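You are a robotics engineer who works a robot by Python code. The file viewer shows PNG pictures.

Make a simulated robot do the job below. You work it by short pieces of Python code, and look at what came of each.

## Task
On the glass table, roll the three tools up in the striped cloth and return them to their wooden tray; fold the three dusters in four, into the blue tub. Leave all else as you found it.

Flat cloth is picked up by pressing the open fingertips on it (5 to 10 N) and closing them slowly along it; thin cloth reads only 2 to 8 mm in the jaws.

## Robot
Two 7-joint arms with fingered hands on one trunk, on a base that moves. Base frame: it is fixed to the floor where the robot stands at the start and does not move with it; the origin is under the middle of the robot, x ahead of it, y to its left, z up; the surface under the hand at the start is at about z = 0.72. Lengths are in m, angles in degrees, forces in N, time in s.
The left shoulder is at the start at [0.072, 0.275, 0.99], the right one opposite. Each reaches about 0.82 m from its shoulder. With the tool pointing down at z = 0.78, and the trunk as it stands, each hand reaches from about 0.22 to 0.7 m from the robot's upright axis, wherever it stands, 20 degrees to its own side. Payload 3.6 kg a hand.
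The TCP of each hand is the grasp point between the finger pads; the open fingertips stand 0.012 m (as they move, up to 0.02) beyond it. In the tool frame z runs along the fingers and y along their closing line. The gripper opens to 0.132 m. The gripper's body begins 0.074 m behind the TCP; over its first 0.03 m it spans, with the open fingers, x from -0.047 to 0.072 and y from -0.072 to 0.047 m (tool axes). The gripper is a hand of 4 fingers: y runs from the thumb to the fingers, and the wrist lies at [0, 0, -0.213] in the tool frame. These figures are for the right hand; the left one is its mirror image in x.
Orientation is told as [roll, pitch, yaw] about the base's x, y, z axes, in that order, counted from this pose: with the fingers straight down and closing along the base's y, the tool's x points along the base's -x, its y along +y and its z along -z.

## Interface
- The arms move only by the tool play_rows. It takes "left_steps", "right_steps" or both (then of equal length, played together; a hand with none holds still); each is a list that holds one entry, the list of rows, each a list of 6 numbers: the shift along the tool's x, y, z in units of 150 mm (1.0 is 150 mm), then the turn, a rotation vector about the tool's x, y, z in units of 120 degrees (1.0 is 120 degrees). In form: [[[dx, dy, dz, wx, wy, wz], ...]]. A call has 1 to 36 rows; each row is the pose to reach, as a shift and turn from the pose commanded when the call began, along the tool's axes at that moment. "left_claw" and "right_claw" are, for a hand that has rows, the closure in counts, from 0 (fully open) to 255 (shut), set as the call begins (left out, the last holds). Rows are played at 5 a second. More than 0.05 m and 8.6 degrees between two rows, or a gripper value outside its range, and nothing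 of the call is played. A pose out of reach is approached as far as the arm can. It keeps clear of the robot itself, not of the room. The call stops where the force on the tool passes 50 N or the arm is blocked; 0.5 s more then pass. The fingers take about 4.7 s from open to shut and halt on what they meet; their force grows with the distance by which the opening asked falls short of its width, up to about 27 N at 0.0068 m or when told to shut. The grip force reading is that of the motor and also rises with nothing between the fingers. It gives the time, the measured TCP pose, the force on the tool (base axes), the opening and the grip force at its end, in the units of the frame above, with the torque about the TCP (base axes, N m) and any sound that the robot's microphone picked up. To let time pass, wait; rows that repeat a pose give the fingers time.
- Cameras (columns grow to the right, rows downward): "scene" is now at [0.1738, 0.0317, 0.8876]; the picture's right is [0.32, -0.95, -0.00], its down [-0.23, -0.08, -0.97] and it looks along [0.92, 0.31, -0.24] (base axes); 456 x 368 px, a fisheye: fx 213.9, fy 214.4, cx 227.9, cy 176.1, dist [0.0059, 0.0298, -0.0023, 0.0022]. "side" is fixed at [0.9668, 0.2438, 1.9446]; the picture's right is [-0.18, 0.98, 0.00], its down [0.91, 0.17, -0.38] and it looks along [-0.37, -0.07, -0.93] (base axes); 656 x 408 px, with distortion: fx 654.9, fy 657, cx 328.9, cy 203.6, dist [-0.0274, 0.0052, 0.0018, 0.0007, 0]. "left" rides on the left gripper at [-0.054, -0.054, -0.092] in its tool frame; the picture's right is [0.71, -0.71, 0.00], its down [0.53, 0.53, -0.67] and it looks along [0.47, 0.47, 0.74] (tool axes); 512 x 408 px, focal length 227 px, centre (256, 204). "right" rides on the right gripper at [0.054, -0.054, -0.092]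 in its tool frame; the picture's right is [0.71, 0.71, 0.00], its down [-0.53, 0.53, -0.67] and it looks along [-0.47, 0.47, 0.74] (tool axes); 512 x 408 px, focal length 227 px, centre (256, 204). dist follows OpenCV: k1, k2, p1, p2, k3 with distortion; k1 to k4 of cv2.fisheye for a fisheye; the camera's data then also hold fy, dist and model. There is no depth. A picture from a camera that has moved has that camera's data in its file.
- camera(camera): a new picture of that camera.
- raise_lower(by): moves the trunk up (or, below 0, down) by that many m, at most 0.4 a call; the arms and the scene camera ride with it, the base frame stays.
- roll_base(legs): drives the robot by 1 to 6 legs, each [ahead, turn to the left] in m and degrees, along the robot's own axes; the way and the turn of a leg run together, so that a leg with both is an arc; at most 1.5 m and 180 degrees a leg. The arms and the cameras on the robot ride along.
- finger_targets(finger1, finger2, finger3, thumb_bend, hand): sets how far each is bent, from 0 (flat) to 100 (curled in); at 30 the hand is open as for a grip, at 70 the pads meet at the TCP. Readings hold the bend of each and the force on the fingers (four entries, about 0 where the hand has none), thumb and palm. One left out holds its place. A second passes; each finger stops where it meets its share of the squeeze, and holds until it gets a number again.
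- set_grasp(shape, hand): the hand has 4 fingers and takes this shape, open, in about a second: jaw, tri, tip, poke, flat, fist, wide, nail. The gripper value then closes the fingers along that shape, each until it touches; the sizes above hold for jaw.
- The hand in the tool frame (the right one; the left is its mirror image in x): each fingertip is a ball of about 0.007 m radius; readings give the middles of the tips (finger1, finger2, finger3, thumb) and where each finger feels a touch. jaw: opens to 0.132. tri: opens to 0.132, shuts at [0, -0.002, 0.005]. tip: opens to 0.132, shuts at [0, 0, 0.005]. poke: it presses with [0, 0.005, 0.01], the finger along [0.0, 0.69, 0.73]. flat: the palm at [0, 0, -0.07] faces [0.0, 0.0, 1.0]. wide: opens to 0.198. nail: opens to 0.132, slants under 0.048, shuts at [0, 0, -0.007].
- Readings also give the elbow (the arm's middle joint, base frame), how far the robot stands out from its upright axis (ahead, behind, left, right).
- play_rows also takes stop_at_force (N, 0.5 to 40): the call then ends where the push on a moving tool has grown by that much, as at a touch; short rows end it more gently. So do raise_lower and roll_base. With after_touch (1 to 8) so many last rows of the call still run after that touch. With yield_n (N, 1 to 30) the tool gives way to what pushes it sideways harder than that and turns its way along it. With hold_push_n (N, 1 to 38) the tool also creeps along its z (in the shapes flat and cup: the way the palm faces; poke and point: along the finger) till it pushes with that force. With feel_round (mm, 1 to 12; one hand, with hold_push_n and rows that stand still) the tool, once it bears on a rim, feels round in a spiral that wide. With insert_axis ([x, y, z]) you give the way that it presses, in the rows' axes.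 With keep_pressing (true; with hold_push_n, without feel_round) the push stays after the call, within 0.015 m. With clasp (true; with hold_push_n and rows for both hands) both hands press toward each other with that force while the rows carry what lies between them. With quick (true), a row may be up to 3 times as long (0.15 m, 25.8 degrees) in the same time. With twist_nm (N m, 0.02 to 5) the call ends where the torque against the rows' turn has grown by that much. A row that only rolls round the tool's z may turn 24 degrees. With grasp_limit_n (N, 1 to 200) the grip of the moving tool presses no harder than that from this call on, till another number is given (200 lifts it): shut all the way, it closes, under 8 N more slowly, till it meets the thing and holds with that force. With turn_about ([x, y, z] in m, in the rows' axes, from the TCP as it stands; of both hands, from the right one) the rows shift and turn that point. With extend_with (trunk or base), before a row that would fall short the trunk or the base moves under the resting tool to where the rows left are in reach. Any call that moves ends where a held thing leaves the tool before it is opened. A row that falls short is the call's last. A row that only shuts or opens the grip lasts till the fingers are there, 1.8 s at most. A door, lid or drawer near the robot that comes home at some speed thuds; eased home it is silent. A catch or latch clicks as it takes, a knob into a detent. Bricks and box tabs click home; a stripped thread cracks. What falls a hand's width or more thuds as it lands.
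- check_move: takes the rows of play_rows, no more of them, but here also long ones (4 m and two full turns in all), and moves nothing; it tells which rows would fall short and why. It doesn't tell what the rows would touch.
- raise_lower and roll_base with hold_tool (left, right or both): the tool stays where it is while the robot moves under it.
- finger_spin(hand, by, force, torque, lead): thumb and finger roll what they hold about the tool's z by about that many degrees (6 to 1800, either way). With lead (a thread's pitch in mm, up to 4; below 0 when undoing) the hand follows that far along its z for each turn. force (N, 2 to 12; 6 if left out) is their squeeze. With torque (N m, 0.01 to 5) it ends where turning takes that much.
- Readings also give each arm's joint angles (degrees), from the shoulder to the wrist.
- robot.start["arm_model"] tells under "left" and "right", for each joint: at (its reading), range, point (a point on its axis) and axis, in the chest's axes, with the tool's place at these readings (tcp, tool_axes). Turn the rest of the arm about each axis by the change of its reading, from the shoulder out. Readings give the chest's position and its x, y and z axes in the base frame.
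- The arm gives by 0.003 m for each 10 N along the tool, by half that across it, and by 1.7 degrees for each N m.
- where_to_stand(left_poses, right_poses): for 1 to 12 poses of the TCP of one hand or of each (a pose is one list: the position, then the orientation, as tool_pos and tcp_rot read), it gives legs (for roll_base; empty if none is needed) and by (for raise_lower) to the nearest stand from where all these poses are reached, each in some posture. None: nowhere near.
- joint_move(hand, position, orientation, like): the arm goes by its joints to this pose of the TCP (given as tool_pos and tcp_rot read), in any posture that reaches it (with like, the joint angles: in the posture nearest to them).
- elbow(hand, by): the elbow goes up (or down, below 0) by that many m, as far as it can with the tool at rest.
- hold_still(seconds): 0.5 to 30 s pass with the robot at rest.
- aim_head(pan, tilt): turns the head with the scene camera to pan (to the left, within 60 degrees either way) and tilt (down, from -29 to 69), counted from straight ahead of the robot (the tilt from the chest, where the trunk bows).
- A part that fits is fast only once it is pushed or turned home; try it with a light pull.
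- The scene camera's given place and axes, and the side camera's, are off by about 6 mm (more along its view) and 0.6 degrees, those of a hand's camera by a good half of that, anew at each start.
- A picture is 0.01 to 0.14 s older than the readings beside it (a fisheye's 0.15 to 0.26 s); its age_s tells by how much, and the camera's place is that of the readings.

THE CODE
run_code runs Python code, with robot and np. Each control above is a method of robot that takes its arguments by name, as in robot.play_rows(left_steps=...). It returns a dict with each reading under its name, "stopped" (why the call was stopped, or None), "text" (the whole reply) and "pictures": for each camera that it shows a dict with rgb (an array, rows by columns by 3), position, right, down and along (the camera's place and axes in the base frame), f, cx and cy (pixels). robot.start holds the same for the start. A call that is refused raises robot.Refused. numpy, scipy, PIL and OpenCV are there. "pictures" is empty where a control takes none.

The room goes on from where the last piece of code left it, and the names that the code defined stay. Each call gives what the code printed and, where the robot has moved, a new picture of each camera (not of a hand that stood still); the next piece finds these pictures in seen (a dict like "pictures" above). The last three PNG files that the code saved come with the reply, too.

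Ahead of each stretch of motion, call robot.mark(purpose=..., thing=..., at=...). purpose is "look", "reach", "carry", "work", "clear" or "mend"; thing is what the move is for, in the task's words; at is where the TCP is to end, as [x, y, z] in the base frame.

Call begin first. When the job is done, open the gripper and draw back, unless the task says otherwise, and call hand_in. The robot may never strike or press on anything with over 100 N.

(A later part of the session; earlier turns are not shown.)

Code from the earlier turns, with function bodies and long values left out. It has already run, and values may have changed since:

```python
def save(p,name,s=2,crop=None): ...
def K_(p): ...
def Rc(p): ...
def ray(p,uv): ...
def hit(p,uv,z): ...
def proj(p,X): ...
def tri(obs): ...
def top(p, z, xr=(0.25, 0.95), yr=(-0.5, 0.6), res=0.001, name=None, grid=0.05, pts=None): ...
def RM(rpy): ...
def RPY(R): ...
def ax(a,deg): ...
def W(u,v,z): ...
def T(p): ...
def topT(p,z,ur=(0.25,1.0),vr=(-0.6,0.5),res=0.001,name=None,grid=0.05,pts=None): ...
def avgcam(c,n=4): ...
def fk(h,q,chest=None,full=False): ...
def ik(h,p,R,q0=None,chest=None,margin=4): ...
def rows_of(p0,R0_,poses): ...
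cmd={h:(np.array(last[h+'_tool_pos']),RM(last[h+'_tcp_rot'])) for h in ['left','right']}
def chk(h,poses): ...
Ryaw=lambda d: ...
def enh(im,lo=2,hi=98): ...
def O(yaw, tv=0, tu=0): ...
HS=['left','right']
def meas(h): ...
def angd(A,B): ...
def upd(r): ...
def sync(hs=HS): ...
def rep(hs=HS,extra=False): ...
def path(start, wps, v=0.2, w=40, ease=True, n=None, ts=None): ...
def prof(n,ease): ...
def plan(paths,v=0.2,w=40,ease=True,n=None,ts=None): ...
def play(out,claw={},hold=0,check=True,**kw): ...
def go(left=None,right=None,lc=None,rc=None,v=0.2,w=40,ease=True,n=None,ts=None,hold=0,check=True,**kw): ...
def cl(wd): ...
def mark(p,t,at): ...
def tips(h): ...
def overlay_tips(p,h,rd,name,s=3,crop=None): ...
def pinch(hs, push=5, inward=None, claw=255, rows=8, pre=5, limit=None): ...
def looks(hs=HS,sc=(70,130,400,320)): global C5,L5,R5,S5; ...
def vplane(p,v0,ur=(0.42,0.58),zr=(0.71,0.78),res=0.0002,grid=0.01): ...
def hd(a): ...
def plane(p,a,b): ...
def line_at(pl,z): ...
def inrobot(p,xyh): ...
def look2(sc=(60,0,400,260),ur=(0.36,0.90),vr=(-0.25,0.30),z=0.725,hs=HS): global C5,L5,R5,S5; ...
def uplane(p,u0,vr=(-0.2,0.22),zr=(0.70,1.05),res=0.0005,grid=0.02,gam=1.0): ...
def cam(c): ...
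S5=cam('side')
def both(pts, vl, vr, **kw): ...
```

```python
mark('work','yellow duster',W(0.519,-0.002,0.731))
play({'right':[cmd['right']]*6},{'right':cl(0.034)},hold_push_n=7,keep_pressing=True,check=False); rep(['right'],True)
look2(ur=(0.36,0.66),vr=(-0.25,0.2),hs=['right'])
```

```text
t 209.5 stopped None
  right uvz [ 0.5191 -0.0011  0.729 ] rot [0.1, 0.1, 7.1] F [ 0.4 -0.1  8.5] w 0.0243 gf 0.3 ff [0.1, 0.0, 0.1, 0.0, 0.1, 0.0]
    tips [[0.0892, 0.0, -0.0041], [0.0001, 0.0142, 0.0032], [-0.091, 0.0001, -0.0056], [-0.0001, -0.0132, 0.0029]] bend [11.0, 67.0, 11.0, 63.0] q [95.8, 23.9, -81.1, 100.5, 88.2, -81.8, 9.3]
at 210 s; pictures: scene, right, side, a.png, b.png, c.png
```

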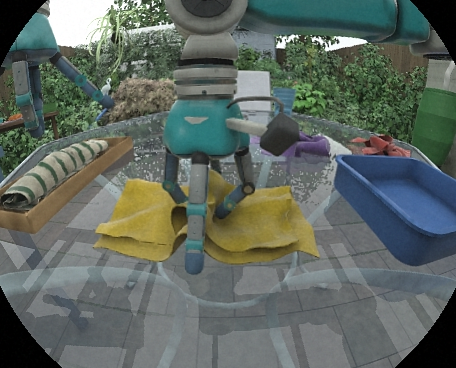

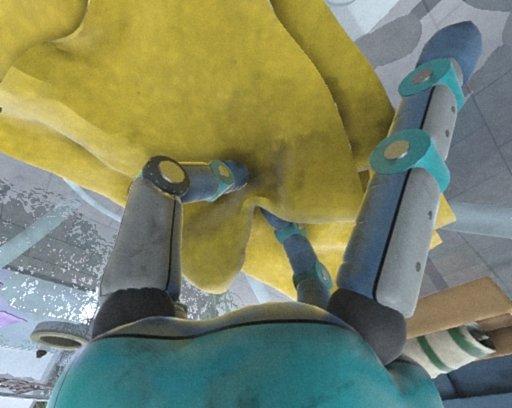

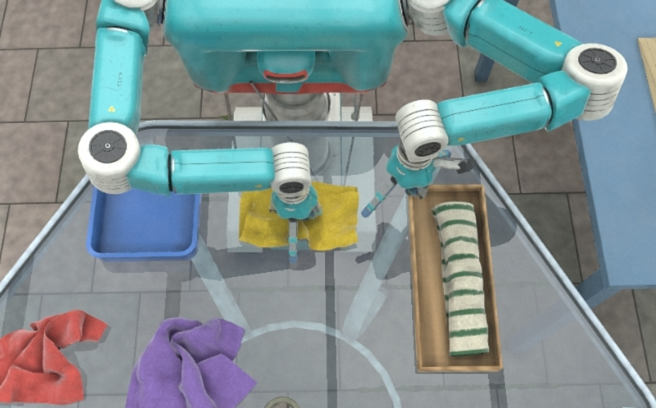

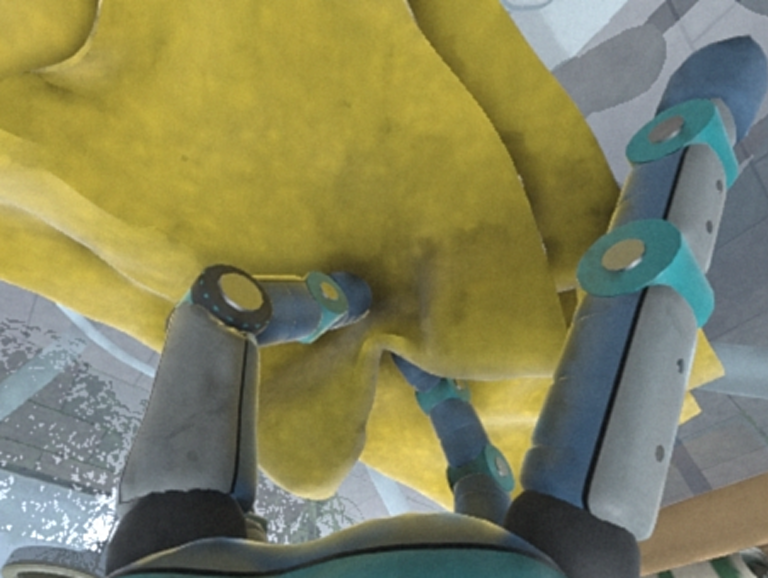

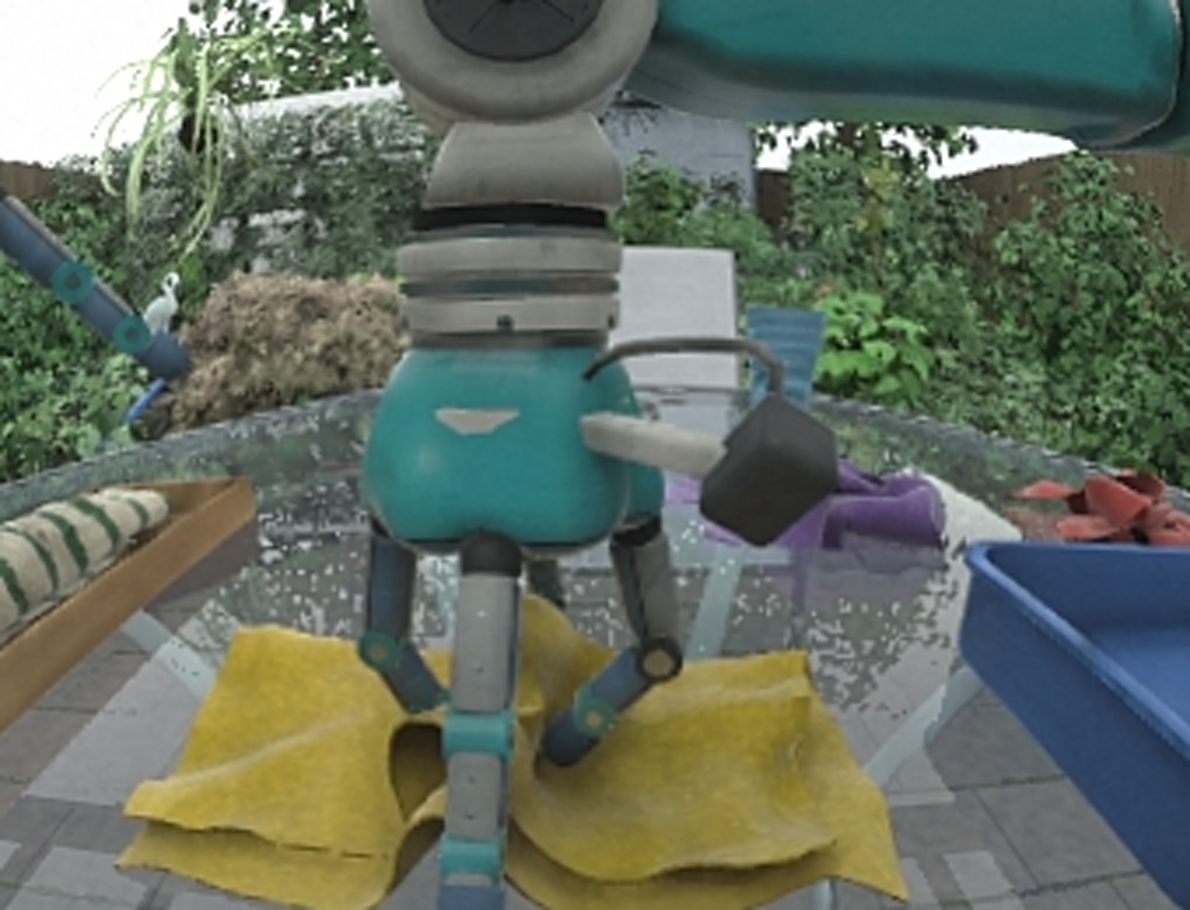

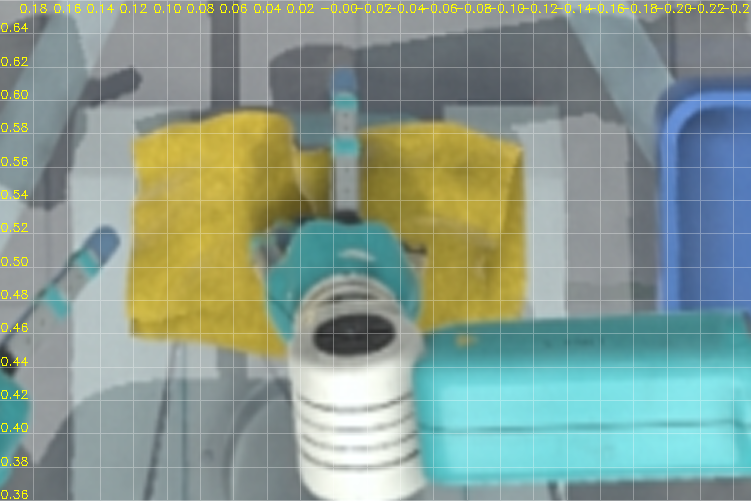

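```python
play({'right':[cmd['right']]*6},{'right':255},hold_push_n=5,check=False); rep(['right'],True)
mark('work','yellow duster',W(0.519,-0.002,0.80))
go(right=[(W(0.519,-0.002,0.79),O(-3.5))],v=0.06)
rep(['right'],True); look2(ur=(0.36,0.66),vr=(-0.25,0.2),hs=['right'])
```

```text
t 211.4 stopped None
  right uvz [ 0.5189 -0.0018  0.7285] rot [0.1, 0.1, 7.1] F [ 0.2 -0.4  4.5] w 0.0143 gf 10.0 ff [0.0, 0.0, 0.0, 0.0, 0.0, 0.0]
    tips [[0.0757, -0.0004, 0.0035], [-0.0013, 0.0072, 0.0008], [-0.0744, 0.0, 0.0038], [0.0003, -0.0087, 0.0012]] bend [27.0, 72.0, 28.0, 67.0] q [95.8, 24.0, -81.1, 100.5, 88.2, -81.8, 9.3]
t 212.9 stopped None
  right uvz [ 0.5189 -0.0021  0.7885] rot [-0.4, 0.1, 6.6] F [-0.3 -0.1 -0.3] w 0.0132 gf 10.3 ff [0.0, 0.0, 0.0, 0.0, 0.1, 0.0]
    tips [[0.0757, -0.0004, 0.0035], [0.0004, 0.0063, 0.0019], [-0.0744, 0.0, 0.0038], [0.0003, -0.0087, 0.0012]] bend [27.0, 72.0, 28.0, 67.0] q [100.6, 25.9, -75.9, 101.1, 94.4, -87.1, 9.6]
at 213 s; pictures: scene, right, side, a.png, b.png, c.png
```

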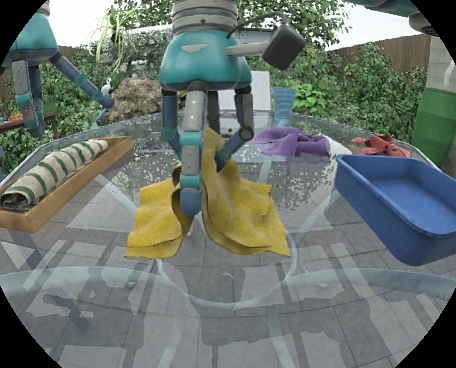

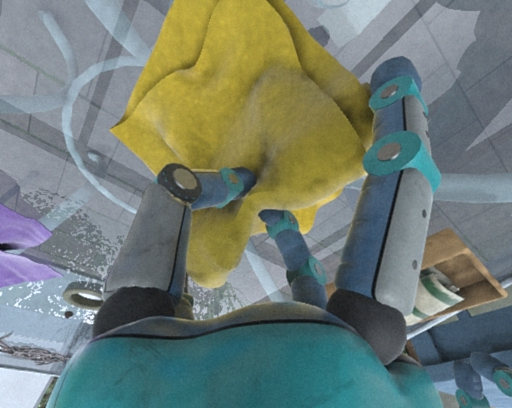

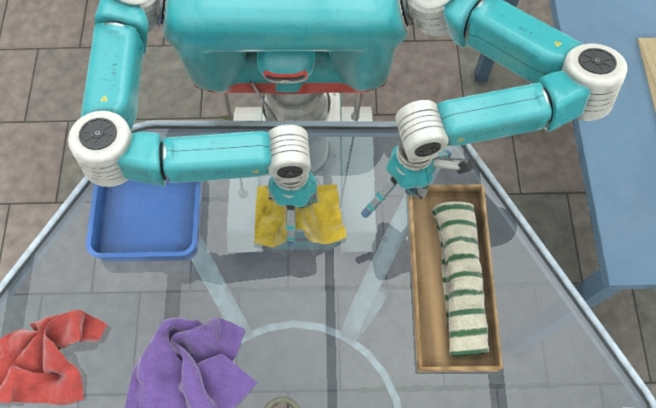

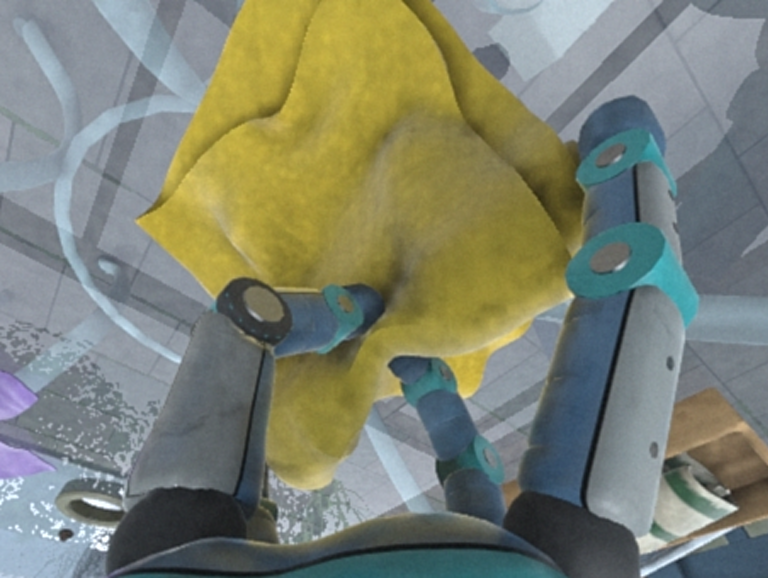

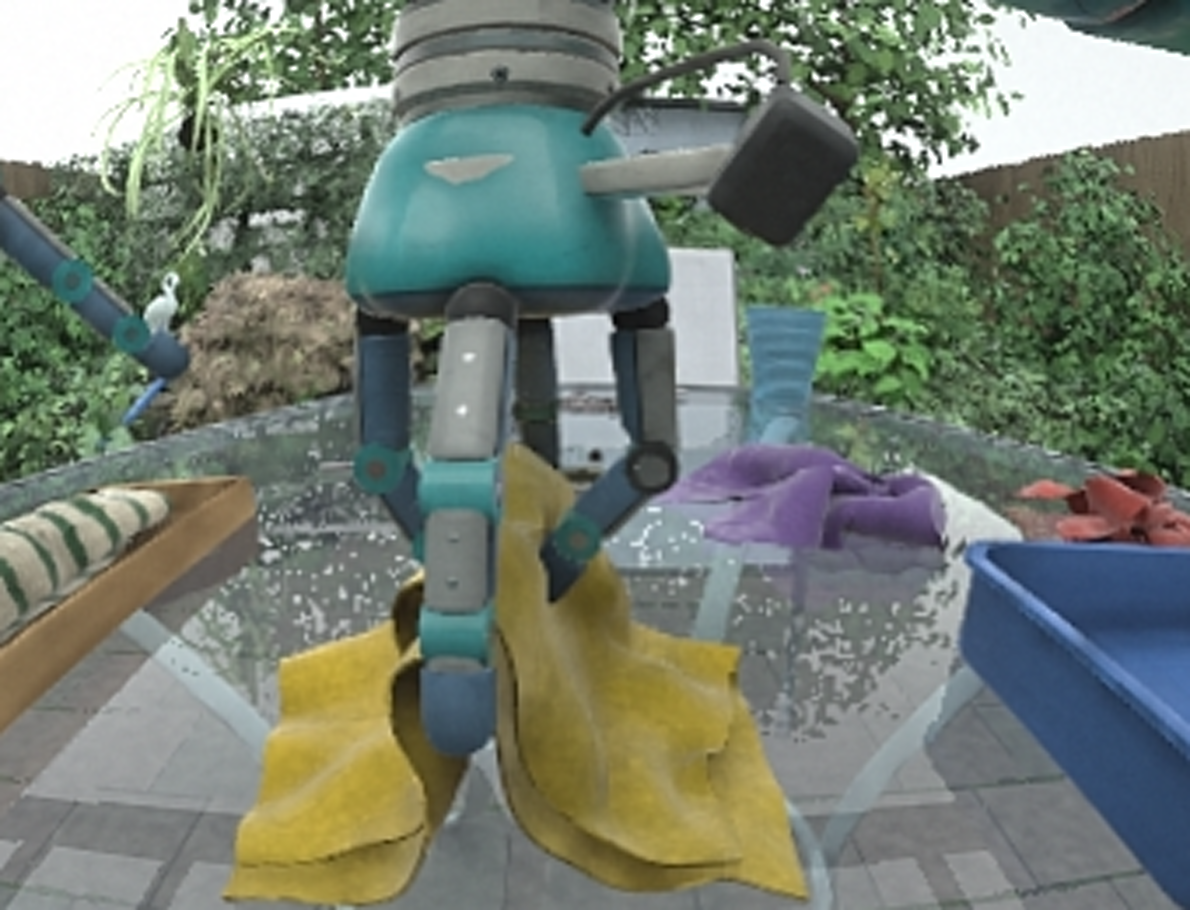

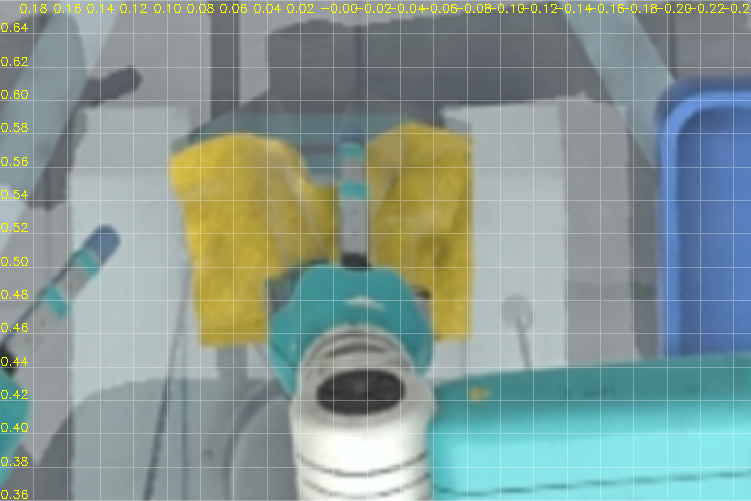

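```python
mark('carry','yellow duster',W(0.515,-0.08,0.865))
go(right=[(W(0.519,-0.010,0.835),O(-3)),(W(0.517,-0.04,0.86),O(-2)),(W(0.515,-0.08,0.865),O(-1))],v=0.09)
rep(['right'],True); look2(sc=(130,0,440,280),ur=(0.36,0.66),vr=(-0.25,0.2),hs=HS)
```

```text
t 214.9 stopped None
  right uvz [ 0.5152 -0.0801  0.8633] rot [-0.1, 0.2, 8.9] F [-0.2 -0.2 -0.2] w 0.0132 gf 10.1 ff [0.0, 0.0, 0.0, 0.0, 0.1, 0.1]
    tips [[0.0757, -0.0004, 0.0035], [0.0004, 0.0063, 0.0019], [-0.0744, 0.0, 0.0038], [0.0003, -0.0087, 0.0012]] bend [27.0, 71.0, 28.0, 67.0] q [103.4, 41.9, -68.9, 112.2, 103.7, -92.6, 4.8]
at 216 s; pictures: scene, right, side, a.png, b.png, c.png
```

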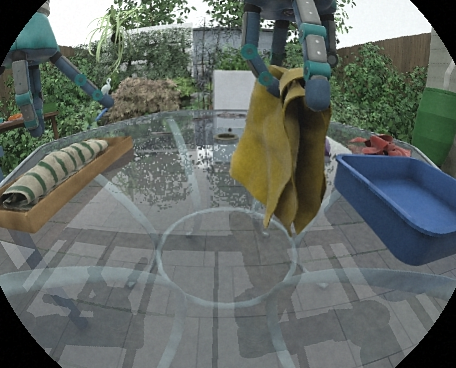

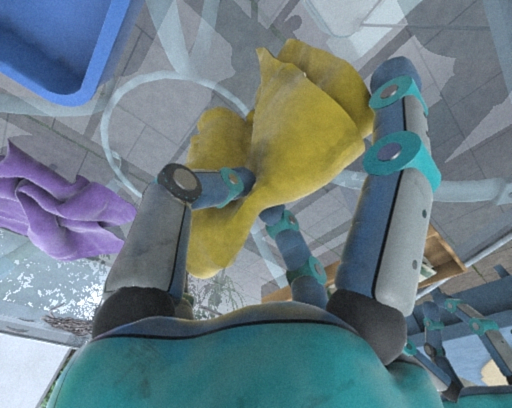

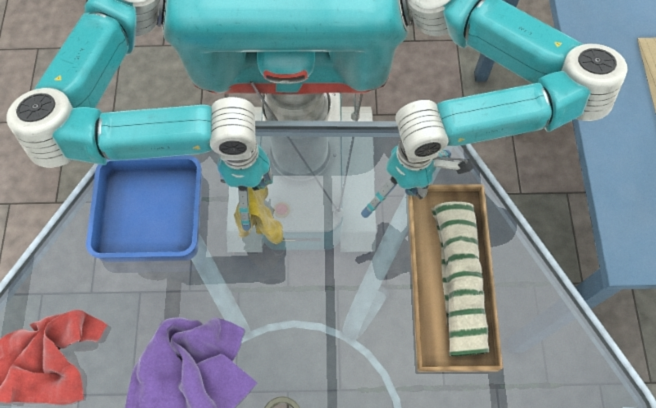

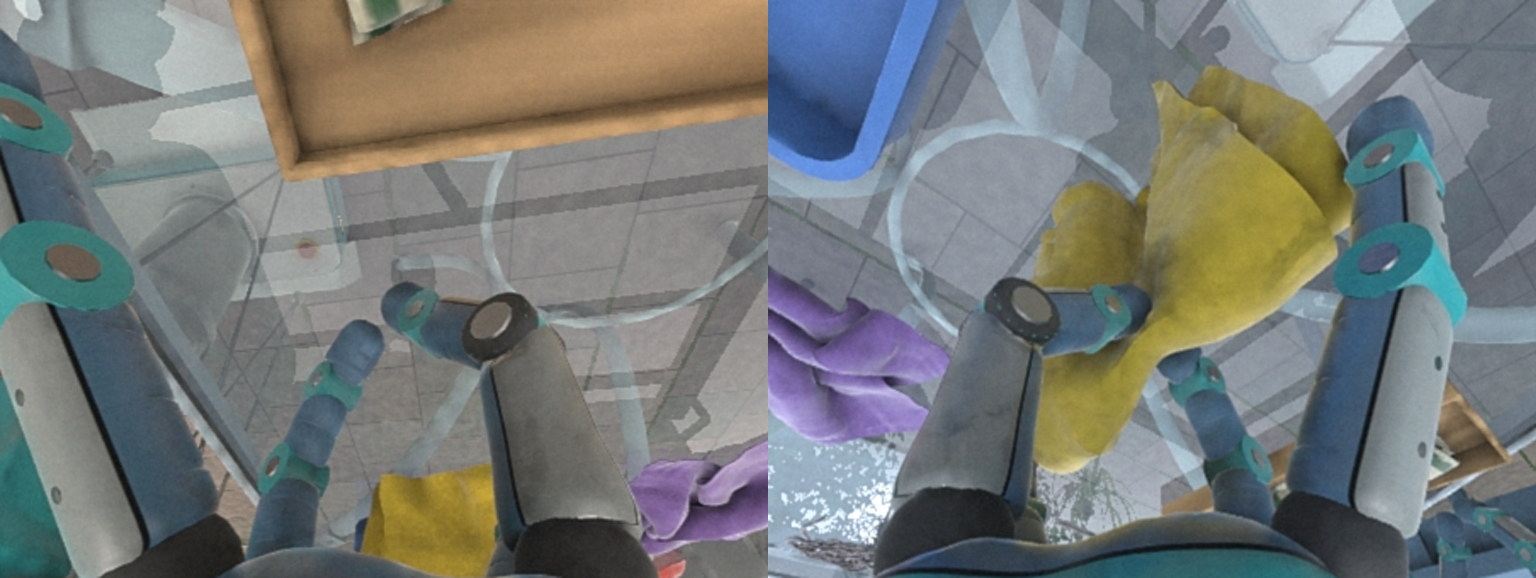

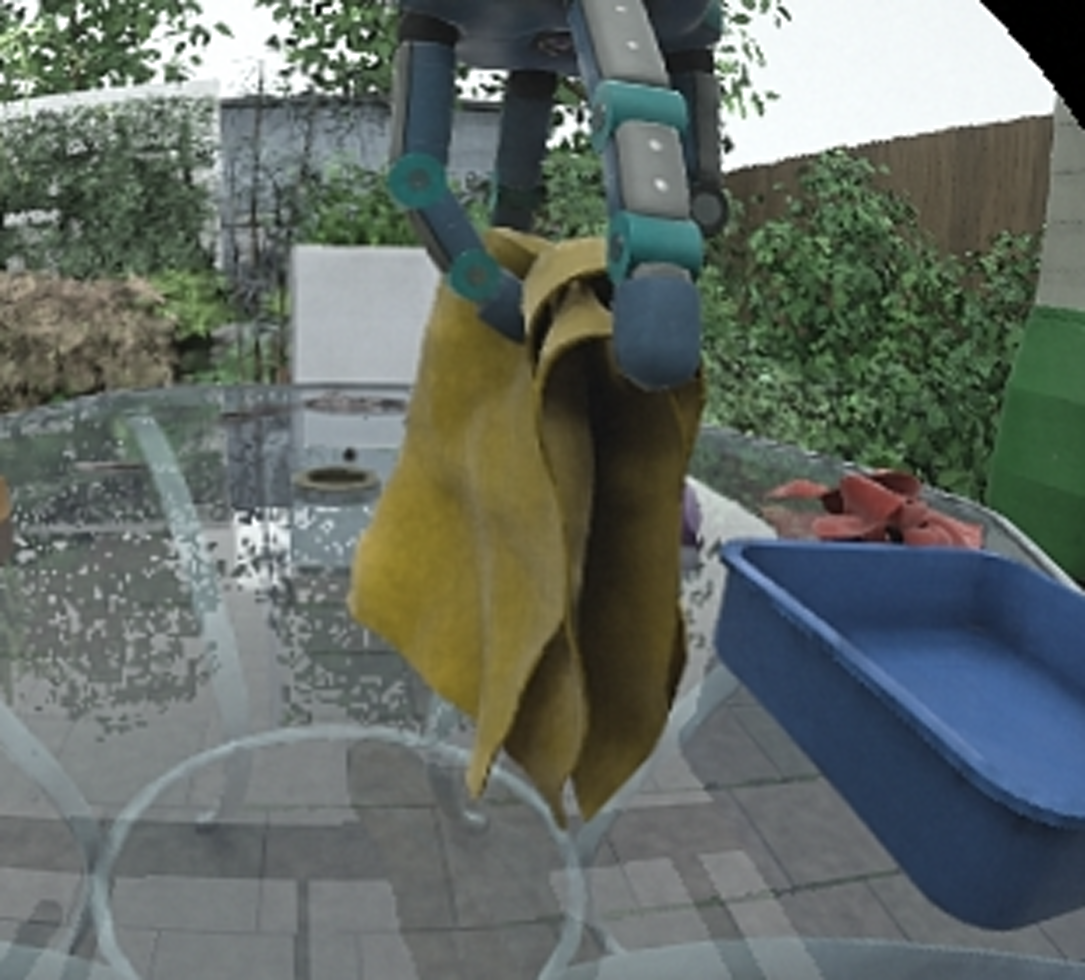

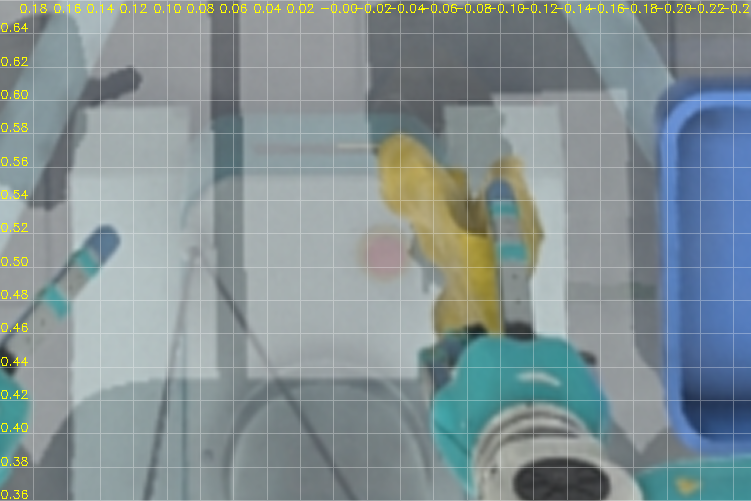

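```python
mark('carry','yellow duster',W(0.510,-0.335,0.795))
go(right=[(W(0.512,-0.19,0.852),O(0,0,-14)),(W(0.510,-0.255,0.825),O(0,0,-26)),(W(0.510,-0.305,0.803),O(0,0,-33)),(W(0.510,-0.335,0.795),O(0,0,-35))],v=0.11)
rep(['right'],True); look2(sc=(270,60,456,280),ur=(0.36,0.66),vr=(-0.48,-0.12),hs=['right'])
```

```text
t 218.7 stopped None
  right uvz [ 0.5096 -0.3347  0.7945] rot [34.6, 0.1, 10.4] F [-0.2  0.2  0.2] w 0.013 gf 10.0 ff [0.0, 0.0, 0.0, 0.0, 0.0, 0.1]
    tips [[0.0757, -0.0004, 0.0035], [0.0004, 0.0063, 0.0019], [-0.0744, 0.0, 0.0038], [0.0003, -0.0087, 0.0012]] bend [27.0, 71.0, 28.0, 67.0] q [53.8, 101.4, -54.1, 121.0, 129.3, -57.9, -67.7]
at 219 s; pictures: scene, right, side, a.png, b.png, c.png
```

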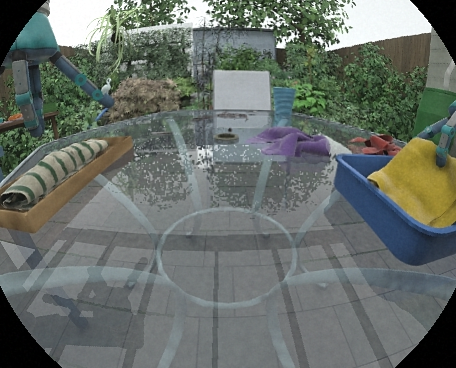

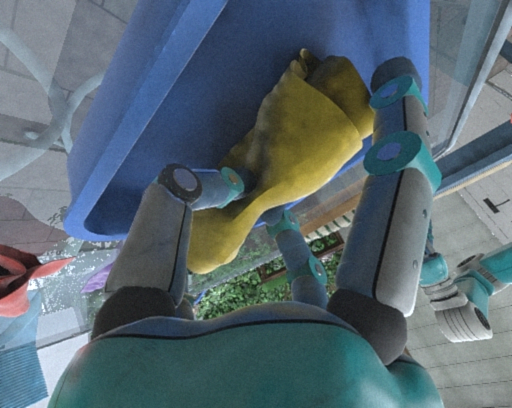

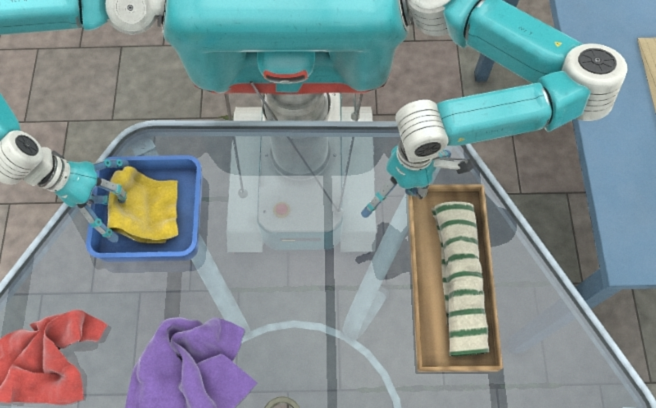

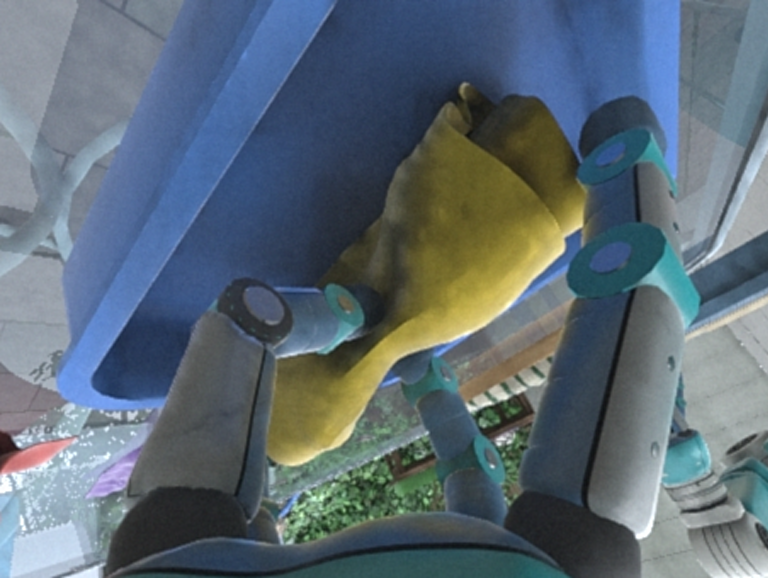

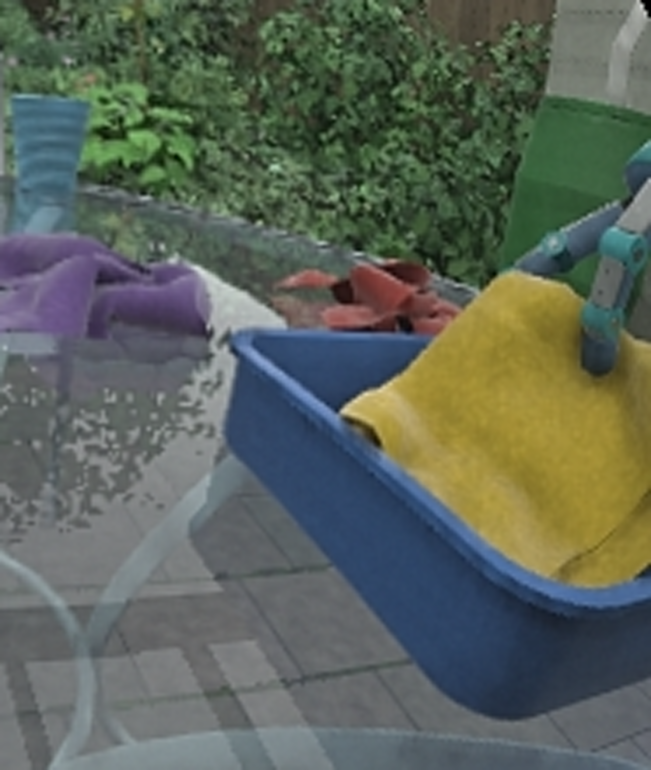

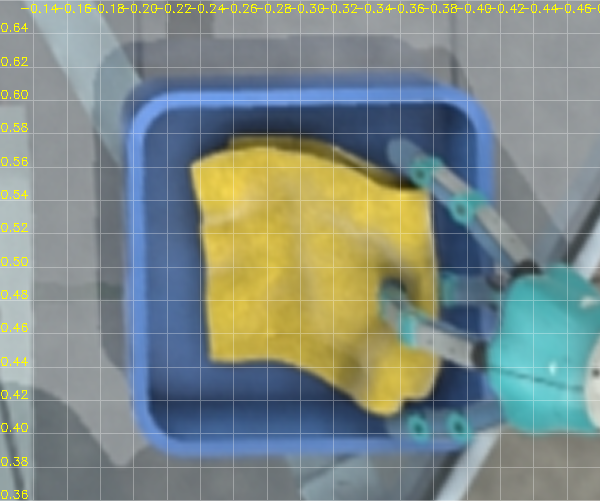

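```python
mark('carry','yellow duster',W(0.511,-0.320,0.787))
go(right=[(W(0.511,-0.320,0.787),O(0,0,-38))],v=0.05)
mark('clear','yellow duster',W(0.53,-0.345,0.85))
p,R=cmd['right']
go(right=[(p,R)],rc=cl(0.036),n=3)
go(right=[(W(0.511,-0.340,0.808),O(0,0,-36)),(W(0.53,-0.345,0.86),O(0,-5,-25))],v=0.09)
rep(['right'],True); look2(sc=(270,60,456,280),ur=(0.36,0.66),vr=(-0.48,-0.12),hs=['right'])
```

```text
t 222.7 stopped None
  right uvz [ 0.5287 -0.3447  0.86  ] rot [24.8, -5.1, 10.2] F [-0.2  0.1  0.3] w 0.0375 gf 0.1 ff [0.0, 0.0, 0.0, 0.0, 0.0, 0.0]
    tips [[0.096, 0.0, -0.0098], [-0.0002, 0.0248, 0.0052], [-0.0958, 0.0001, -0.0089], [0.0002, -0.0254, 0.005]] bend [5.0, 59.0, 6.0, 59.0] q [62.5, 102.1, -47.1, 121.3, 122.3, -68.7, -55.9]
at 223 s; pictures: scene, right, side, a.png, b.png, c.png
```

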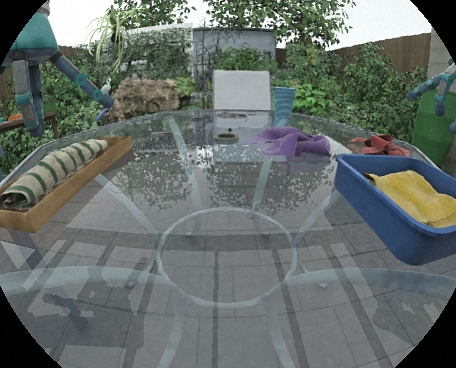

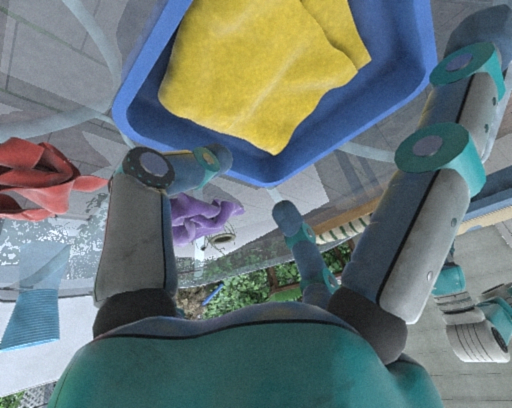

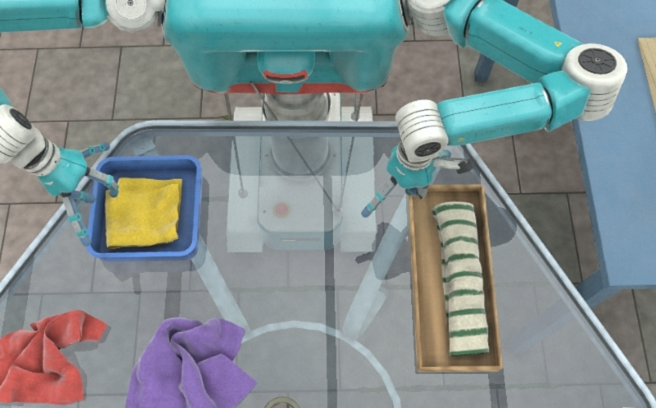

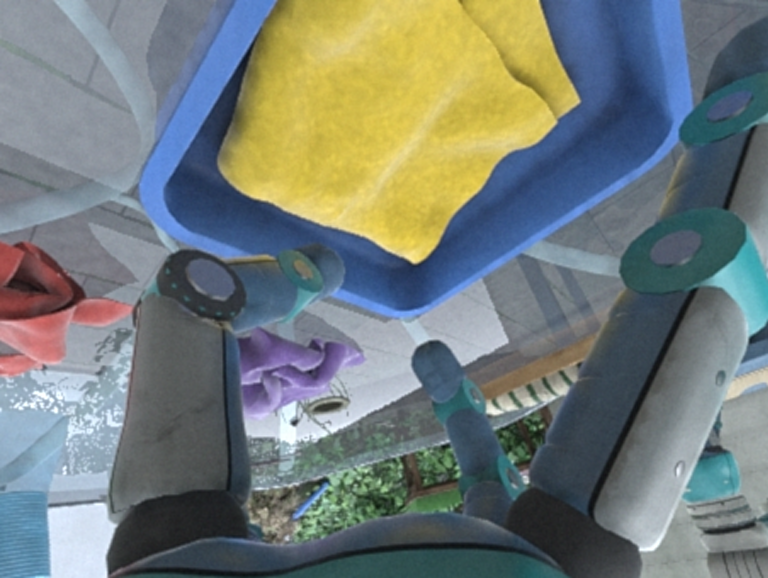

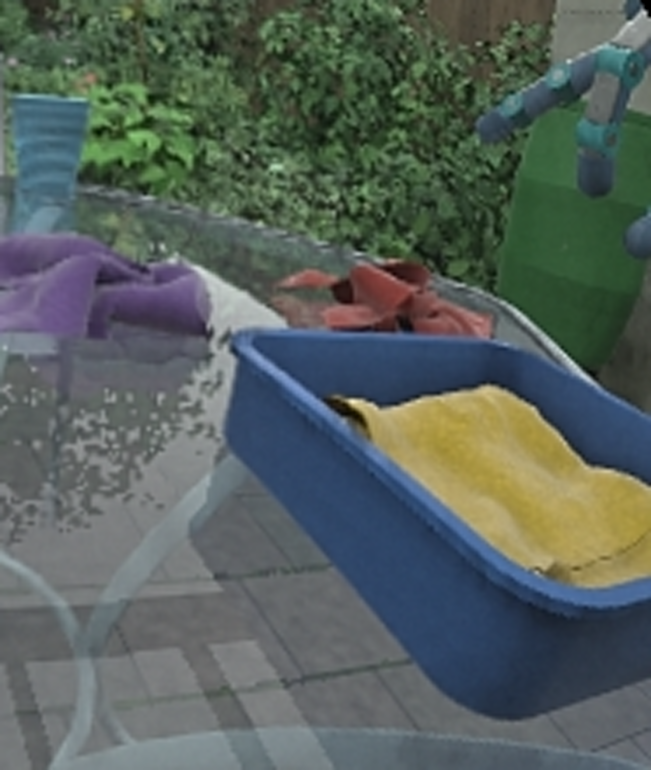

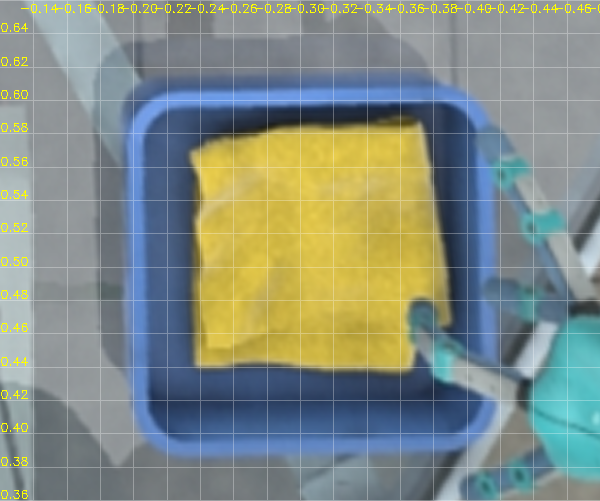

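```python
S6=avgcam('side',8); C6=avgcam('scene',8); R6=avgcam('right',6)
topT(S6,0.728,ur=(0.68,1.0),vr=(-0.62,0.02),res=0.0005,name='a.png',grid=0.02)
save(C6,'b.png',8,(235,105,425,175))
save(R6,'c.png',5,(0,120,260,270))
```

```text
at 223 s; pictures: a.png, b.png, c.png
```

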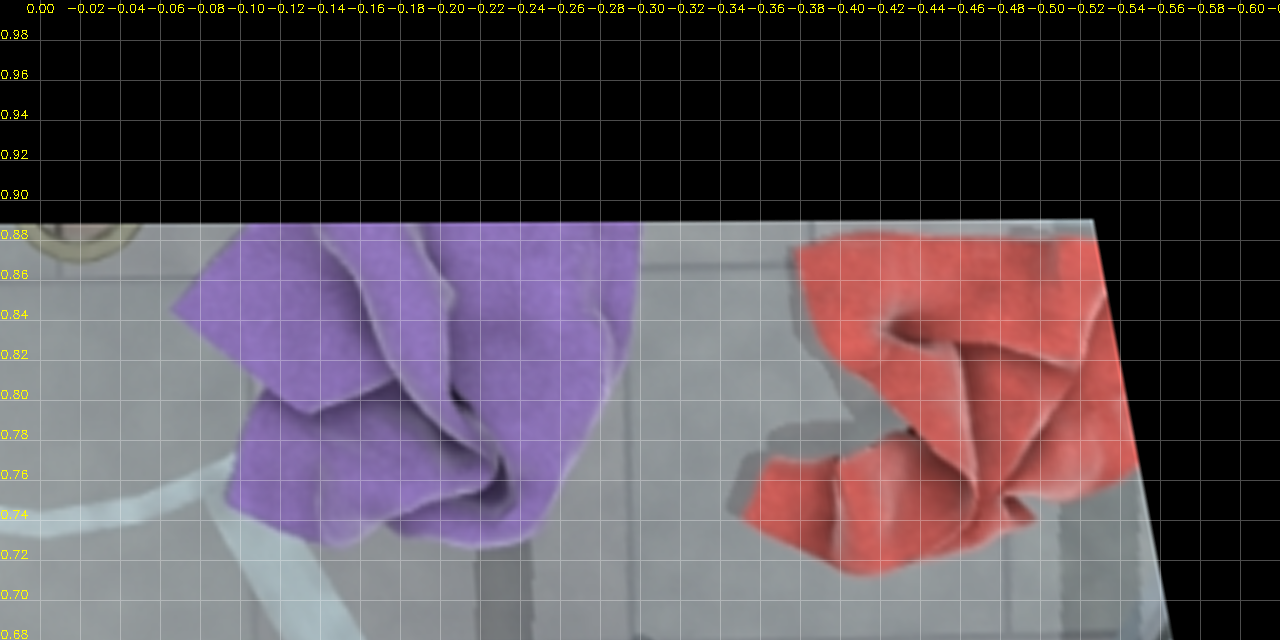

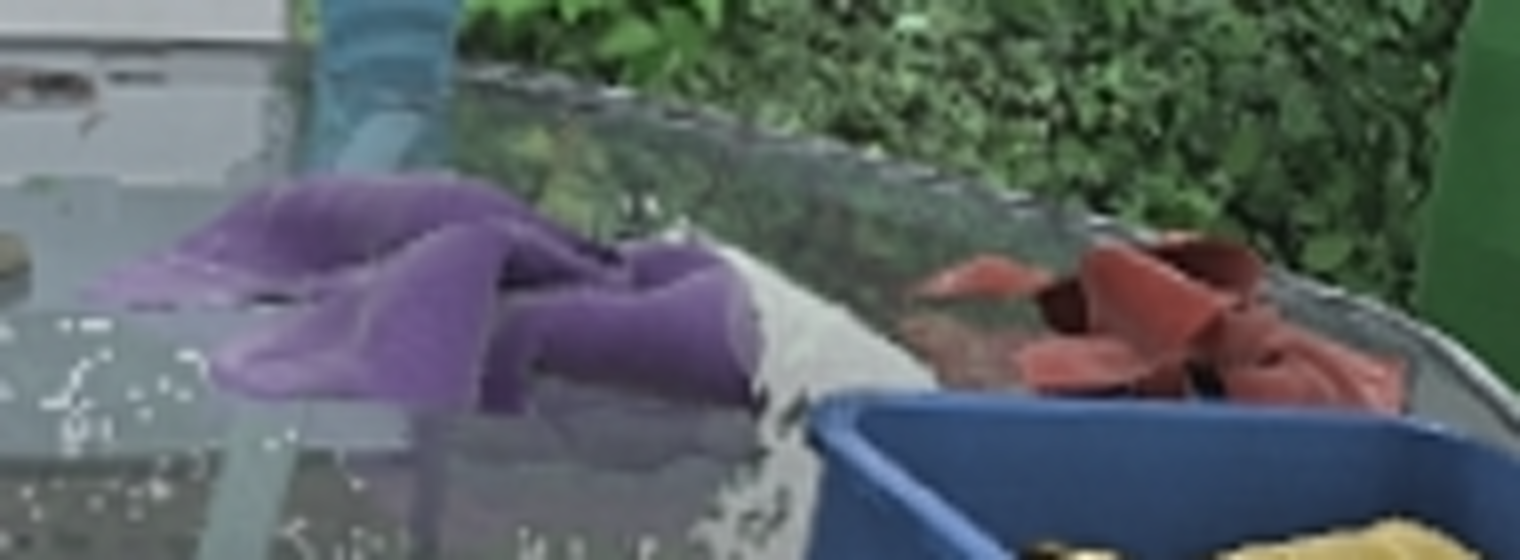

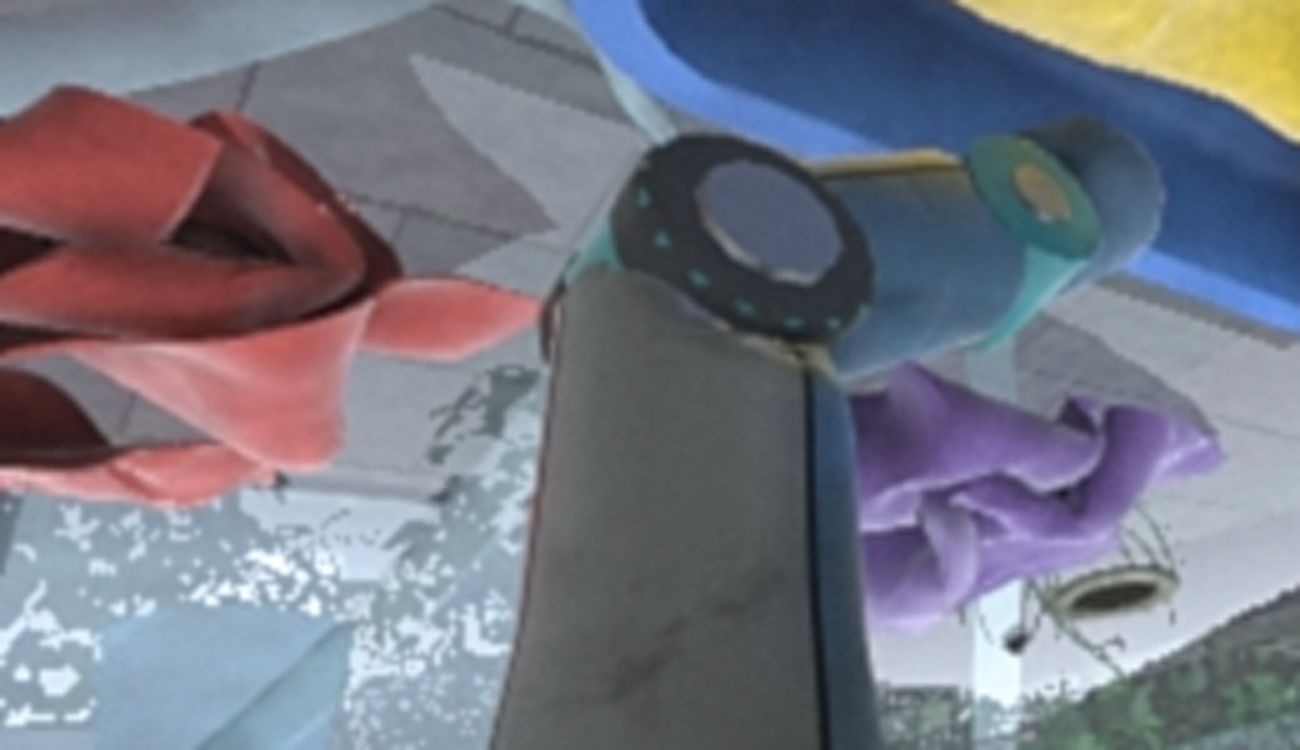

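```python
mark('reach','purple duster',W(0.756,-0.126,0.738))
go(right=[(W(0.62,-0.26,0.865),O(-25,-4,-12)),(W(0.72,-0.155,0.835),O(-55,-3,-2)),(W(0.753,-0.124,0.795),O(-65,-2,0))],rc=cl(0.034),v=0.2,w=45)
rep(['right'],True); print(tips('right'))
R6=avgcam('right',6); save(R6,'a.png',2.4)
topT(R6,0.722,ur=(0.68,0.98),vr=(-0.32,0.0),res=0.0004,name='b.png',grid=0.02)
```

```text
t 225.4 stopped None
  right uvz [ 0.7525 -0.1241  0.7936] rot [1.4, -1.1, -54.7] F [-0.3 -0.3  0.2] w 0.0348 gf 0.1 ff [0.0, 0.1, 0.1, 0.0, 0.1, 0.0]
    tips [[0.0959, 0.0003, -0.0083], [0.0006, 0.0233, 0.0051], [-0.0955, 0.0, -0.0106], [-0.0001, -0.0244, 0.0058]] bend [6.0, 60.0, 5.0, 59.0] q [96.4, 27.2, -71.0, 52.2, 88.2, -91.2, 19.7]
[[ 0.71211549 -0.03691757  0.80006229]
 [ 0.77348928 -0.11374763  0.78906011]
 [ 0.79234536 -0.21060382  0.80602824]
 [ 0.73056146 -0.13448514  0.78720868]]
at 225 s; pictures: scene, right, side, a.png, b.png
```

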